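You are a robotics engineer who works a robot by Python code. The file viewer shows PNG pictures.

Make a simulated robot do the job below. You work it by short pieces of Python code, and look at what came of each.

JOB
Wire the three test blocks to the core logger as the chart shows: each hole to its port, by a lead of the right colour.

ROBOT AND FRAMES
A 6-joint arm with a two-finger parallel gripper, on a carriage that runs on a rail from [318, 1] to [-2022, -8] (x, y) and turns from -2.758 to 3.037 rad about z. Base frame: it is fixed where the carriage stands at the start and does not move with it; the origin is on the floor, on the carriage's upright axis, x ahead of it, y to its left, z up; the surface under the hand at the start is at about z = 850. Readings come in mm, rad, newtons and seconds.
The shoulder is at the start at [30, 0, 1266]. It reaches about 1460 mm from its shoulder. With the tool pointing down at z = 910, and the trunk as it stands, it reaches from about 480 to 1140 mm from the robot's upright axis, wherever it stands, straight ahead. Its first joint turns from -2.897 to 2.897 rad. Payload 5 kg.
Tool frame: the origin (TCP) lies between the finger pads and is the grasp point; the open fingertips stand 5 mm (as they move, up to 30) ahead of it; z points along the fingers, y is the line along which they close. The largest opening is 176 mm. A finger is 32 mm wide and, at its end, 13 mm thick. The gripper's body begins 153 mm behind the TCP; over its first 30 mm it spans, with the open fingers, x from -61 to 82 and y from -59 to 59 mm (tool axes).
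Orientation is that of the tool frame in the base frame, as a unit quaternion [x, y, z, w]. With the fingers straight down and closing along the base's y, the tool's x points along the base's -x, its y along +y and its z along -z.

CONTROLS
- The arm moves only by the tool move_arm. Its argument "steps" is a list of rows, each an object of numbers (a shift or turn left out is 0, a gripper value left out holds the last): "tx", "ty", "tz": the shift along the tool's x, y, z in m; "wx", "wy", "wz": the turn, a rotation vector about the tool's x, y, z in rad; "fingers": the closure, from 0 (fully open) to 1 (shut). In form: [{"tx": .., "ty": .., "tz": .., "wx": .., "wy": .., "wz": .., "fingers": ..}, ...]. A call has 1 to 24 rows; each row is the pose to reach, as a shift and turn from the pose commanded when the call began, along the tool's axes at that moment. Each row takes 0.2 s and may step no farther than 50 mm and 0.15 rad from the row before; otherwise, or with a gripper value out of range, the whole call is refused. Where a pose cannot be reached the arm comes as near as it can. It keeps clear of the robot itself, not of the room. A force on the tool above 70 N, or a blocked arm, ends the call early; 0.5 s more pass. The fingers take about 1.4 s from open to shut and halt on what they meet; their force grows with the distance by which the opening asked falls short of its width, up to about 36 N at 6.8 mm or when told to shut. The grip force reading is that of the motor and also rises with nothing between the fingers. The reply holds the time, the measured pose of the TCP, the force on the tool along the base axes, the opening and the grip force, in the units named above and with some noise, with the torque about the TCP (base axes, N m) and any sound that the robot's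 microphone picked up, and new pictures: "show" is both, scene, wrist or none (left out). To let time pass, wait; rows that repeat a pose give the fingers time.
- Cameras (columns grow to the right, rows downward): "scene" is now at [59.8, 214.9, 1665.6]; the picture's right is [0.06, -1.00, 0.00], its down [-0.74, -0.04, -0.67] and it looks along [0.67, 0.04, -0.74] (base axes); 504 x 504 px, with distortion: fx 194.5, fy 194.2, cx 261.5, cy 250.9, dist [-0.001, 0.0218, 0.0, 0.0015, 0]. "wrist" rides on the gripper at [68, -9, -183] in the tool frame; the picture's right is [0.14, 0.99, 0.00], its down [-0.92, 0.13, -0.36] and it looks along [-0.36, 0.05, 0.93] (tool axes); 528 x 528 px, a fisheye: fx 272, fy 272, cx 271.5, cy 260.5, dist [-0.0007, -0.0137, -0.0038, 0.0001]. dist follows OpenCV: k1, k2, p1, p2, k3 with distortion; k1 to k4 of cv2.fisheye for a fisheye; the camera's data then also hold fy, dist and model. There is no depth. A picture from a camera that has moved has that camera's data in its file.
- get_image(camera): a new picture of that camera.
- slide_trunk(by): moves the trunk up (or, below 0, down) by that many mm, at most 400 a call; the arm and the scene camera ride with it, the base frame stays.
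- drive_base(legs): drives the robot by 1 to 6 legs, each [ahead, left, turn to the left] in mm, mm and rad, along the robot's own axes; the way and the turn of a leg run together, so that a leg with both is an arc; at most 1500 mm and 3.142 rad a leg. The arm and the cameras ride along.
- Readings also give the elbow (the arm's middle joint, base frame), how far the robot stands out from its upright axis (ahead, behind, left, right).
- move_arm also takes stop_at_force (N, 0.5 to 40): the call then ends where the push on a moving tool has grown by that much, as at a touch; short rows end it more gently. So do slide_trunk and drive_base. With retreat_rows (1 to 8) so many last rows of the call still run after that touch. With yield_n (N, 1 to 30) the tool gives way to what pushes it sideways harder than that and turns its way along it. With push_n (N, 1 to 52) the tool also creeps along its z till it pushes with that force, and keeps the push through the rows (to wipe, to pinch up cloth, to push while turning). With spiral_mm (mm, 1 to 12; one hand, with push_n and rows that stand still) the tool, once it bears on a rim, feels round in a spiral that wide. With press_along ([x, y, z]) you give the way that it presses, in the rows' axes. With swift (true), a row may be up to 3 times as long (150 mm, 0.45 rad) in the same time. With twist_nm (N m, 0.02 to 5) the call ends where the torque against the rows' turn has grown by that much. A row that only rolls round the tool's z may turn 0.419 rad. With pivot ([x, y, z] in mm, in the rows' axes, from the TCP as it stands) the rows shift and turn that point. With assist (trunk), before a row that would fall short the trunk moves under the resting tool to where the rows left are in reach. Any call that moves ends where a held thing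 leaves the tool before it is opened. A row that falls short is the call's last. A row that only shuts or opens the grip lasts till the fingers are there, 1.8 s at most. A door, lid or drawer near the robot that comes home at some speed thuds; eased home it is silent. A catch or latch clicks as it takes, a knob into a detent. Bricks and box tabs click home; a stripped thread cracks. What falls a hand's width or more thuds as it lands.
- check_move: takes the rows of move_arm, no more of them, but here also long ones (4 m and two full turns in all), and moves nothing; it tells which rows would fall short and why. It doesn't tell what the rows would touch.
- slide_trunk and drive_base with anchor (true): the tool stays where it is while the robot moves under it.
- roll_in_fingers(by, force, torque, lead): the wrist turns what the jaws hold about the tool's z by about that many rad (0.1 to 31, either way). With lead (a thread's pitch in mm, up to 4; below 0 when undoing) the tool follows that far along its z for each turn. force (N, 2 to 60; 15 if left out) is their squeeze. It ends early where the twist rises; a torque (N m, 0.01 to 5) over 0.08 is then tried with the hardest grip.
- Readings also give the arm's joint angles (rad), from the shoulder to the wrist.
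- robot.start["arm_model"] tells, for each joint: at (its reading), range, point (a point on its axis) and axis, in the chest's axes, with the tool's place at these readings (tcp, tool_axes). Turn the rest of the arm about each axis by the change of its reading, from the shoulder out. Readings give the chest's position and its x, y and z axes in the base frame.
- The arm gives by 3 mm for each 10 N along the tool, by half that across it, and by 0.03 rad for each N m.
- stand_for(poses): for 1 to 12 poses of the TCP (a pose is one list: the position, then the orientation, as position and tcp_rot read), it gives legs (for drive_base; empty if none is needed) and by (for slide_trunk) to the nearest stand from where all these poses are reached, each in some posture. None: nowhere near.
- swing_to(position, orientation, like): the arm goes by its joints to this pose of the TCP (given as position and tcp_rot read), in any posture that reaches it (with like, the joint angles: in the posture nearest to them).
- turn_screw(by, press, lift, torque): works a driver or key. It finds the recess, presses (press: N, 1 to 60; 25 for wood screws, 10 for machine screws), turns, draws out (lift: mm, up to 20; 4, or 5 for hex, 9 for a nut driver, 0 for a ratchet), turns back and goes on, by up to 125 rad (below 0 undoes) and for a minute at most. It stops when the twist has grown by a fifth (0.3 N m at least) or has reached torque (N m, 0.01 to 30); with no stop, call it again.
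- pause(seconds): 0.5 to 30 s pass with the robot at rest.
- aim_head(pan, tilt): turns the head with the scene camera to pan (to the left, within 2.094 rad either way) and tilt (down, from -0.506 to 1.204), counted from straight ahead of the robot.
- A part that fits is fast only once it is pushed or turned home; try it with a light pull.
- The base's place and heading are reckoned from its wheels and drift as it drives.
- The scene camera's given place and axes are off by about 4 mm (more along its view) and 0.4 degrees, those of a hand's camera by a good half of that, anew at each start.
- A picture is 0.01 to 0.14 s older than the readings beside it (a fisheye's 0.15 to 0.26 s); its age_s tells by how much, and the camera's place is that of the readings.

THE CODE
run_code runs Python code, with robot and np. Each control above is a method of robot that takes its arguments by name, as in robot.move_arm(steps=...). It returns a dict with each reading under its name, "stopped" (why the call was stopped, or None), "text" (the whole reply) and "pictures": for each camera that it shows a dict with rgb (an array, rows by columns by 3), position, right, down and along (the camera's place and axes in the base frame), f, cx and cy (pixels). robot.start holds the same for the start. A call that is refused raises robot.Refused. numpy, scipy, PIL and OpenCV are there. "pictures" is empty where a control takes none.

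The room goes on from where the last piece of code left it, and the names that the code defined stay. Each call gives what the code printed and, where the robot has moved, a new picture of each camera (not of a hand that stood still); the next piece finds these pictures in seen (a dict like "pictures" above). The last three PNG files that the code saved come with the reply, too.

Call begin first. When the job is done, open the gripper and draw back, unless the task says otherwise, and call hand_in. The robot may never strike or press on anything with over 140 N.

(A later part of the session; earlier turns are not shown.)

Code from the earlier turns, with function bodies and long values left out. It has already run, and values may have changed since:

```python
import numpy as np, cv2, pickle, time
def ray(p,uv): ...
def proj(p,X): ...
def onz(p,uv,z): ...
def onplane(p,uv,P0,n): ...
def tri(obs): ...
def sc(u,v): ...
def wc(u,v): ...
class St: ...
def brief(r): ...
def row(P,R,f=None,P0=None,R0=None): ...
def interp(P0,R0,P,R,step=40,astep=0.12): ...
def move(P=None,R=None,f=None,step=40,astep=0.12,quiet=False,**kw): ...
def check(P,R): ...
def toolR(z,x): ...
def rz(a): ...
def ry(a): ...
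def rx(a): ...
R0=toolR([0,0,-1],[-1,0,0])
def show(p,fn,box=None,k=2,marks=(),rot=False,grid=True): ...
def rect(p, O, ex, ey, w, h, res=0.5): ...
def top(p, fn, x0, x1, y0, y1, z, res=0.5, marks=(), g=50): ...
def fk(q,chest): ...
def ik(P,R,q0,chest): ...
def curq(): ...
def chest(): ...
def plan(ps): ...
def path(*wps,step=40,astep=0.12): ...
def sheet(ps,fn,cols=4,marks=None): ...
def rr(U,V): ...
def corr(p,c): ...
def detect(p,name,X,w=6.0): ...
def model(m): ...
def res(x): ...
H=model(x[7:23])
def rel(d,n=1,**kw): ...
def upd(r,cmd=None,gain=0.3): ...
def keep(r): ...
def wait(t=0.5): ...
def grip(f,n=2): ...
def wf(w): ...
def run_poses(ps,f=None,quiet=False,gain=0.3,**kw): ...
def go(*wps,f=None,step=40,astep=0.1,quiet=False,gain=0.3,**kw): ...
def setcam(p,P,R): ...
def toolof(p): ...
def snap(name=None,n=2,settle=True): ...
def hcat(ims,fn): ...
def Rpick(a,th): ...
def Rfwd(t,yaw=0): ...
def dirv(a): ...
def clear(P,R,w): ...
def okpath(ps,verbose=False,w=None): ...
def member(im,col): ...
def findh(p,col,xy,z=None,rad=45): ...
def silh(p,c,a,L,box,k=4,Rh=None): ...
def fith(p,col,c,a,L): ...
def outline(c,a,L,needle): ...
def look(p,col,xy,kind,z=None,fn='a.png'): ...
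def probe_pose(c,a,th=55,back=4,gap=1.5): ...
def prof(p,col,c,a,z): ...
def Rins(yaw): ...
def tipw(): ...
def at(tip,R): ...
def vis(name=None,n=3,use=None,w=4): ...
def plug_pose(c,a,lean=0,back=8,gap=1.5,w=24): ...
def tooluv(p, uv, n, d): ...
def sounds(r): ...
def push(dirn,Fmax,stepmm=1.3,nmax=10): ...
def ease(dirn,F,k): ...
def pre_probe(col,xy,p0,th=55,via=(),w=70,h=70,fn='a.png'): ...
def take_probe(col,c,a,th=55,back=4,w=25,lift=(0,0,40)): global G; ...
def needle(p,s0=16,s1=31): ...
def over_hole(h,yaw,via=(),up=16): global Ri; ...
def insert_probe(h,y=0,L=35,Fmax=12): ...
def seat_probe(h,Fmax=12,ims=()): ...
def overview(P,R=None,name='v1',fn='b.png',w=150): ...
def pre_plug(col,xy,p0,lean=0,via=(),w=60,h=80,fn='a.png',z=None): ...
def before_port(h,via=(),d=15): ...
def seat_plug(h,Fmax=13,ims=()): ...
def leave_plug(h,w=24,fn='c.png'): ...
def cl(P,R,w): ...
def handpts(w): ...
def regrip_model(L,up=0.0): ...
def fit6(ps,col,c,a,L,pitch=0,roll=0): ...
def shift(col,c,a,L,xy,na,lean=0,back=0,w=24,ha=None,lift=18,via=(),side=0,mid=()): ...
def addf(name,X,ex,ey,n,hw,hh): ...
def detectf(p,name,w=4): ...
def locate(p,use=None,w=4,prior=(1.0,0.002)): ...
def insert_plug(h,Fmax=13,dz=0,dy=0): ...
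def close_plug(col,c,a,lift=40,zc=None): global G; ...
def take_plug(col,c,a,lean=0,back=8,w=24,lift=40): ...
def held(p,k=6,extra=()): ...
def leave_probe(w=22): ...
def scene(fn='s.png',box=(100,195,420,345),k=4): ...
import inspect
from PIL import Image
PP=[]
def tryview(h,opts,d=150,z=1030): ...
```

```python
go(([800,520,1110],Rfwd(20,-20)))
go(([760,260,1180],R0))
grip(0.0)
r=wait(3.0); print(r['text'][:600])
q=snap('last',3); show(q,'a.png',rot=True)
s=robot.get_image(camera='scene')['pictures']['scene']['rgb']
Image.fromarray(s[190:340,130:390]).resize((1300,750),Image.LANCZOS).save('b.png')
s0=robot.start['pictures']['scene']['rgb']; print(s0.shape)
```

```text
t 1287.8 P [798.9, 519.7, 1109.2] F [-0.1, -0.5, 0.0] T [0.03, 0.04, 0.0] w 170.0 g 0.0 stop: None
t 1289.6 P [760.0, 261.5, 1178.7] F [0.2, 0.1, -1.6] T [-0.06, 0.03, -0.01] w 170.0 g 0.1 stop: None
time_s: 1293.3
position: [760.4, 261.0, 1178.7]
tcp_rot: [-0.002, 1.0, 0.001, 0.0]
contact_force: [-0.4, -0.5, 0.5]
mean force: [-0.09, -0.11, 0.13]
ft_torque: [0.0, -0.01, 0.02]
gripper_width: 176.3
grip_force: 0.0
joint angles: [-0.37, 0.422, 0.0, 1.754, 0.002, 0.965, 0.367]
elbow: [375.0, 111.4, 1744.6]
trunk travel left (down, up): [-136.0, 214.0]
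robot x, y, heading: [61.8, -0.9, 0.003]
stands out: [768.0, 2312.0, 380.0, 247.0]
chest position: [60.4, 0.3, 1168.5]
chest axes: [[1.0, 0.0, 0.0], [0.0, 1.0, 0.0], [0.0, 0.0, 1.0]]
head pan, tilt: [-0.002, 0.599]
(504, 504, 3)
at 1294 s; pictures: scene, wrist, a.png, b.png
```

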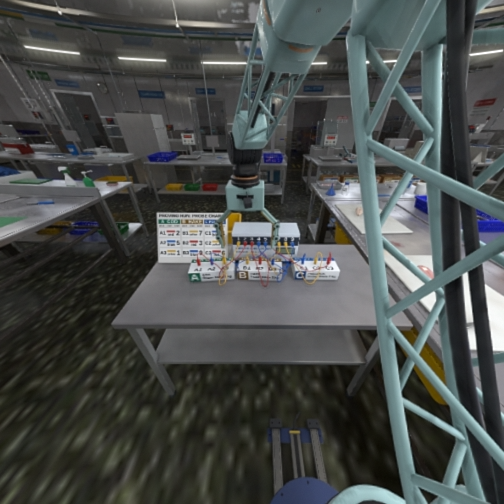

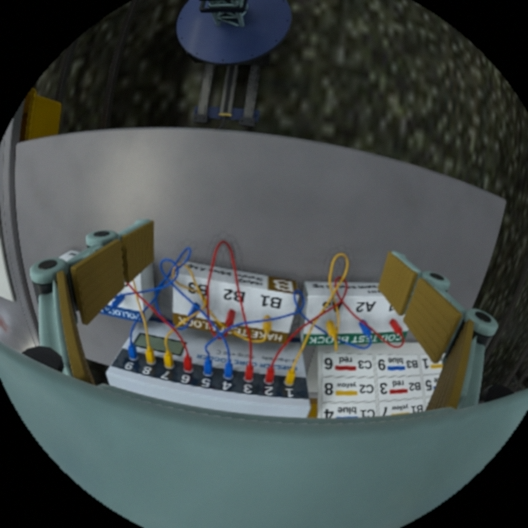

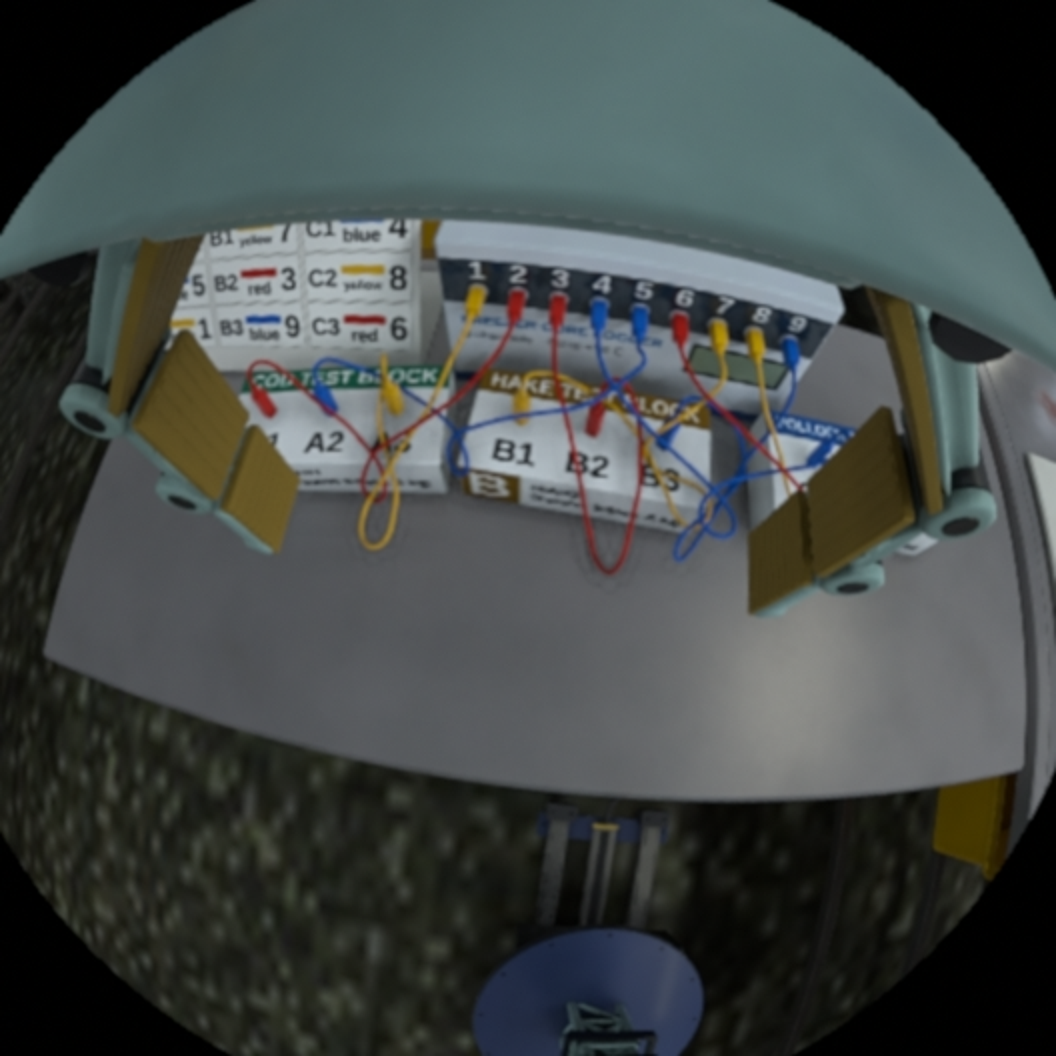

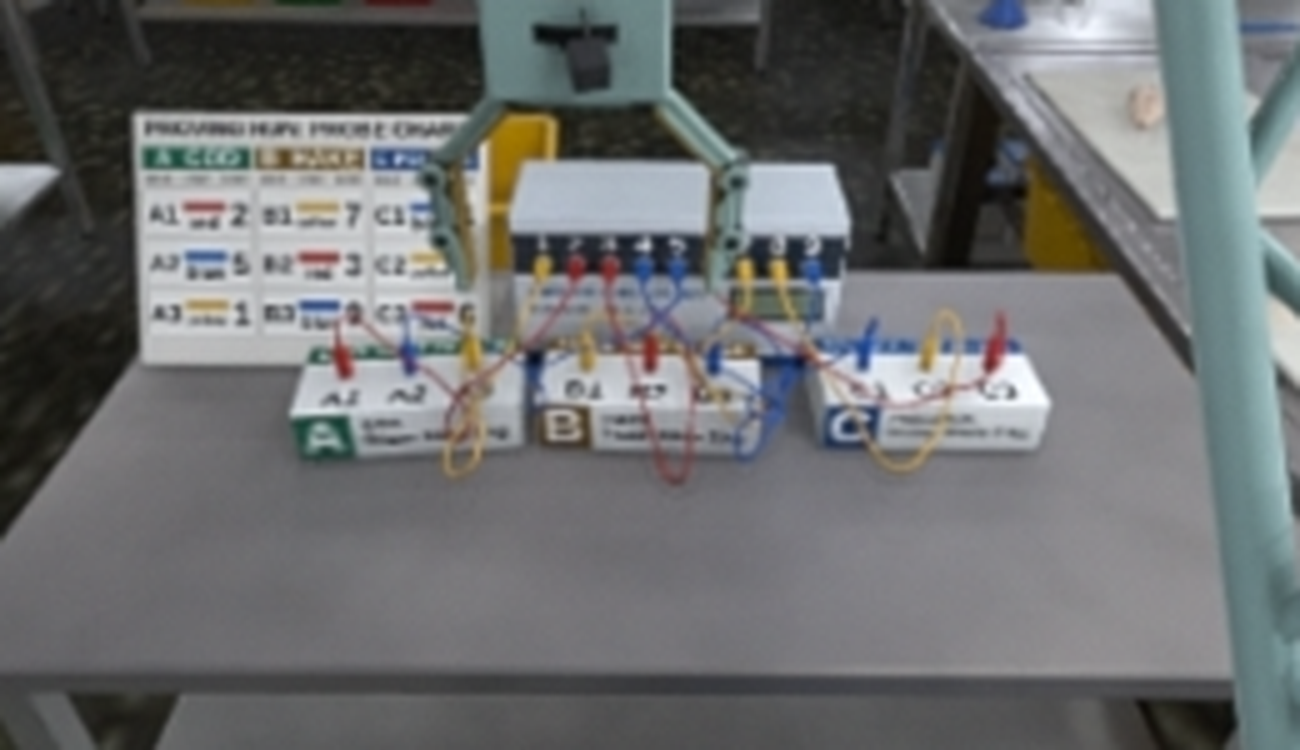

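Request:
hand_in()

```text
Handed in.
```

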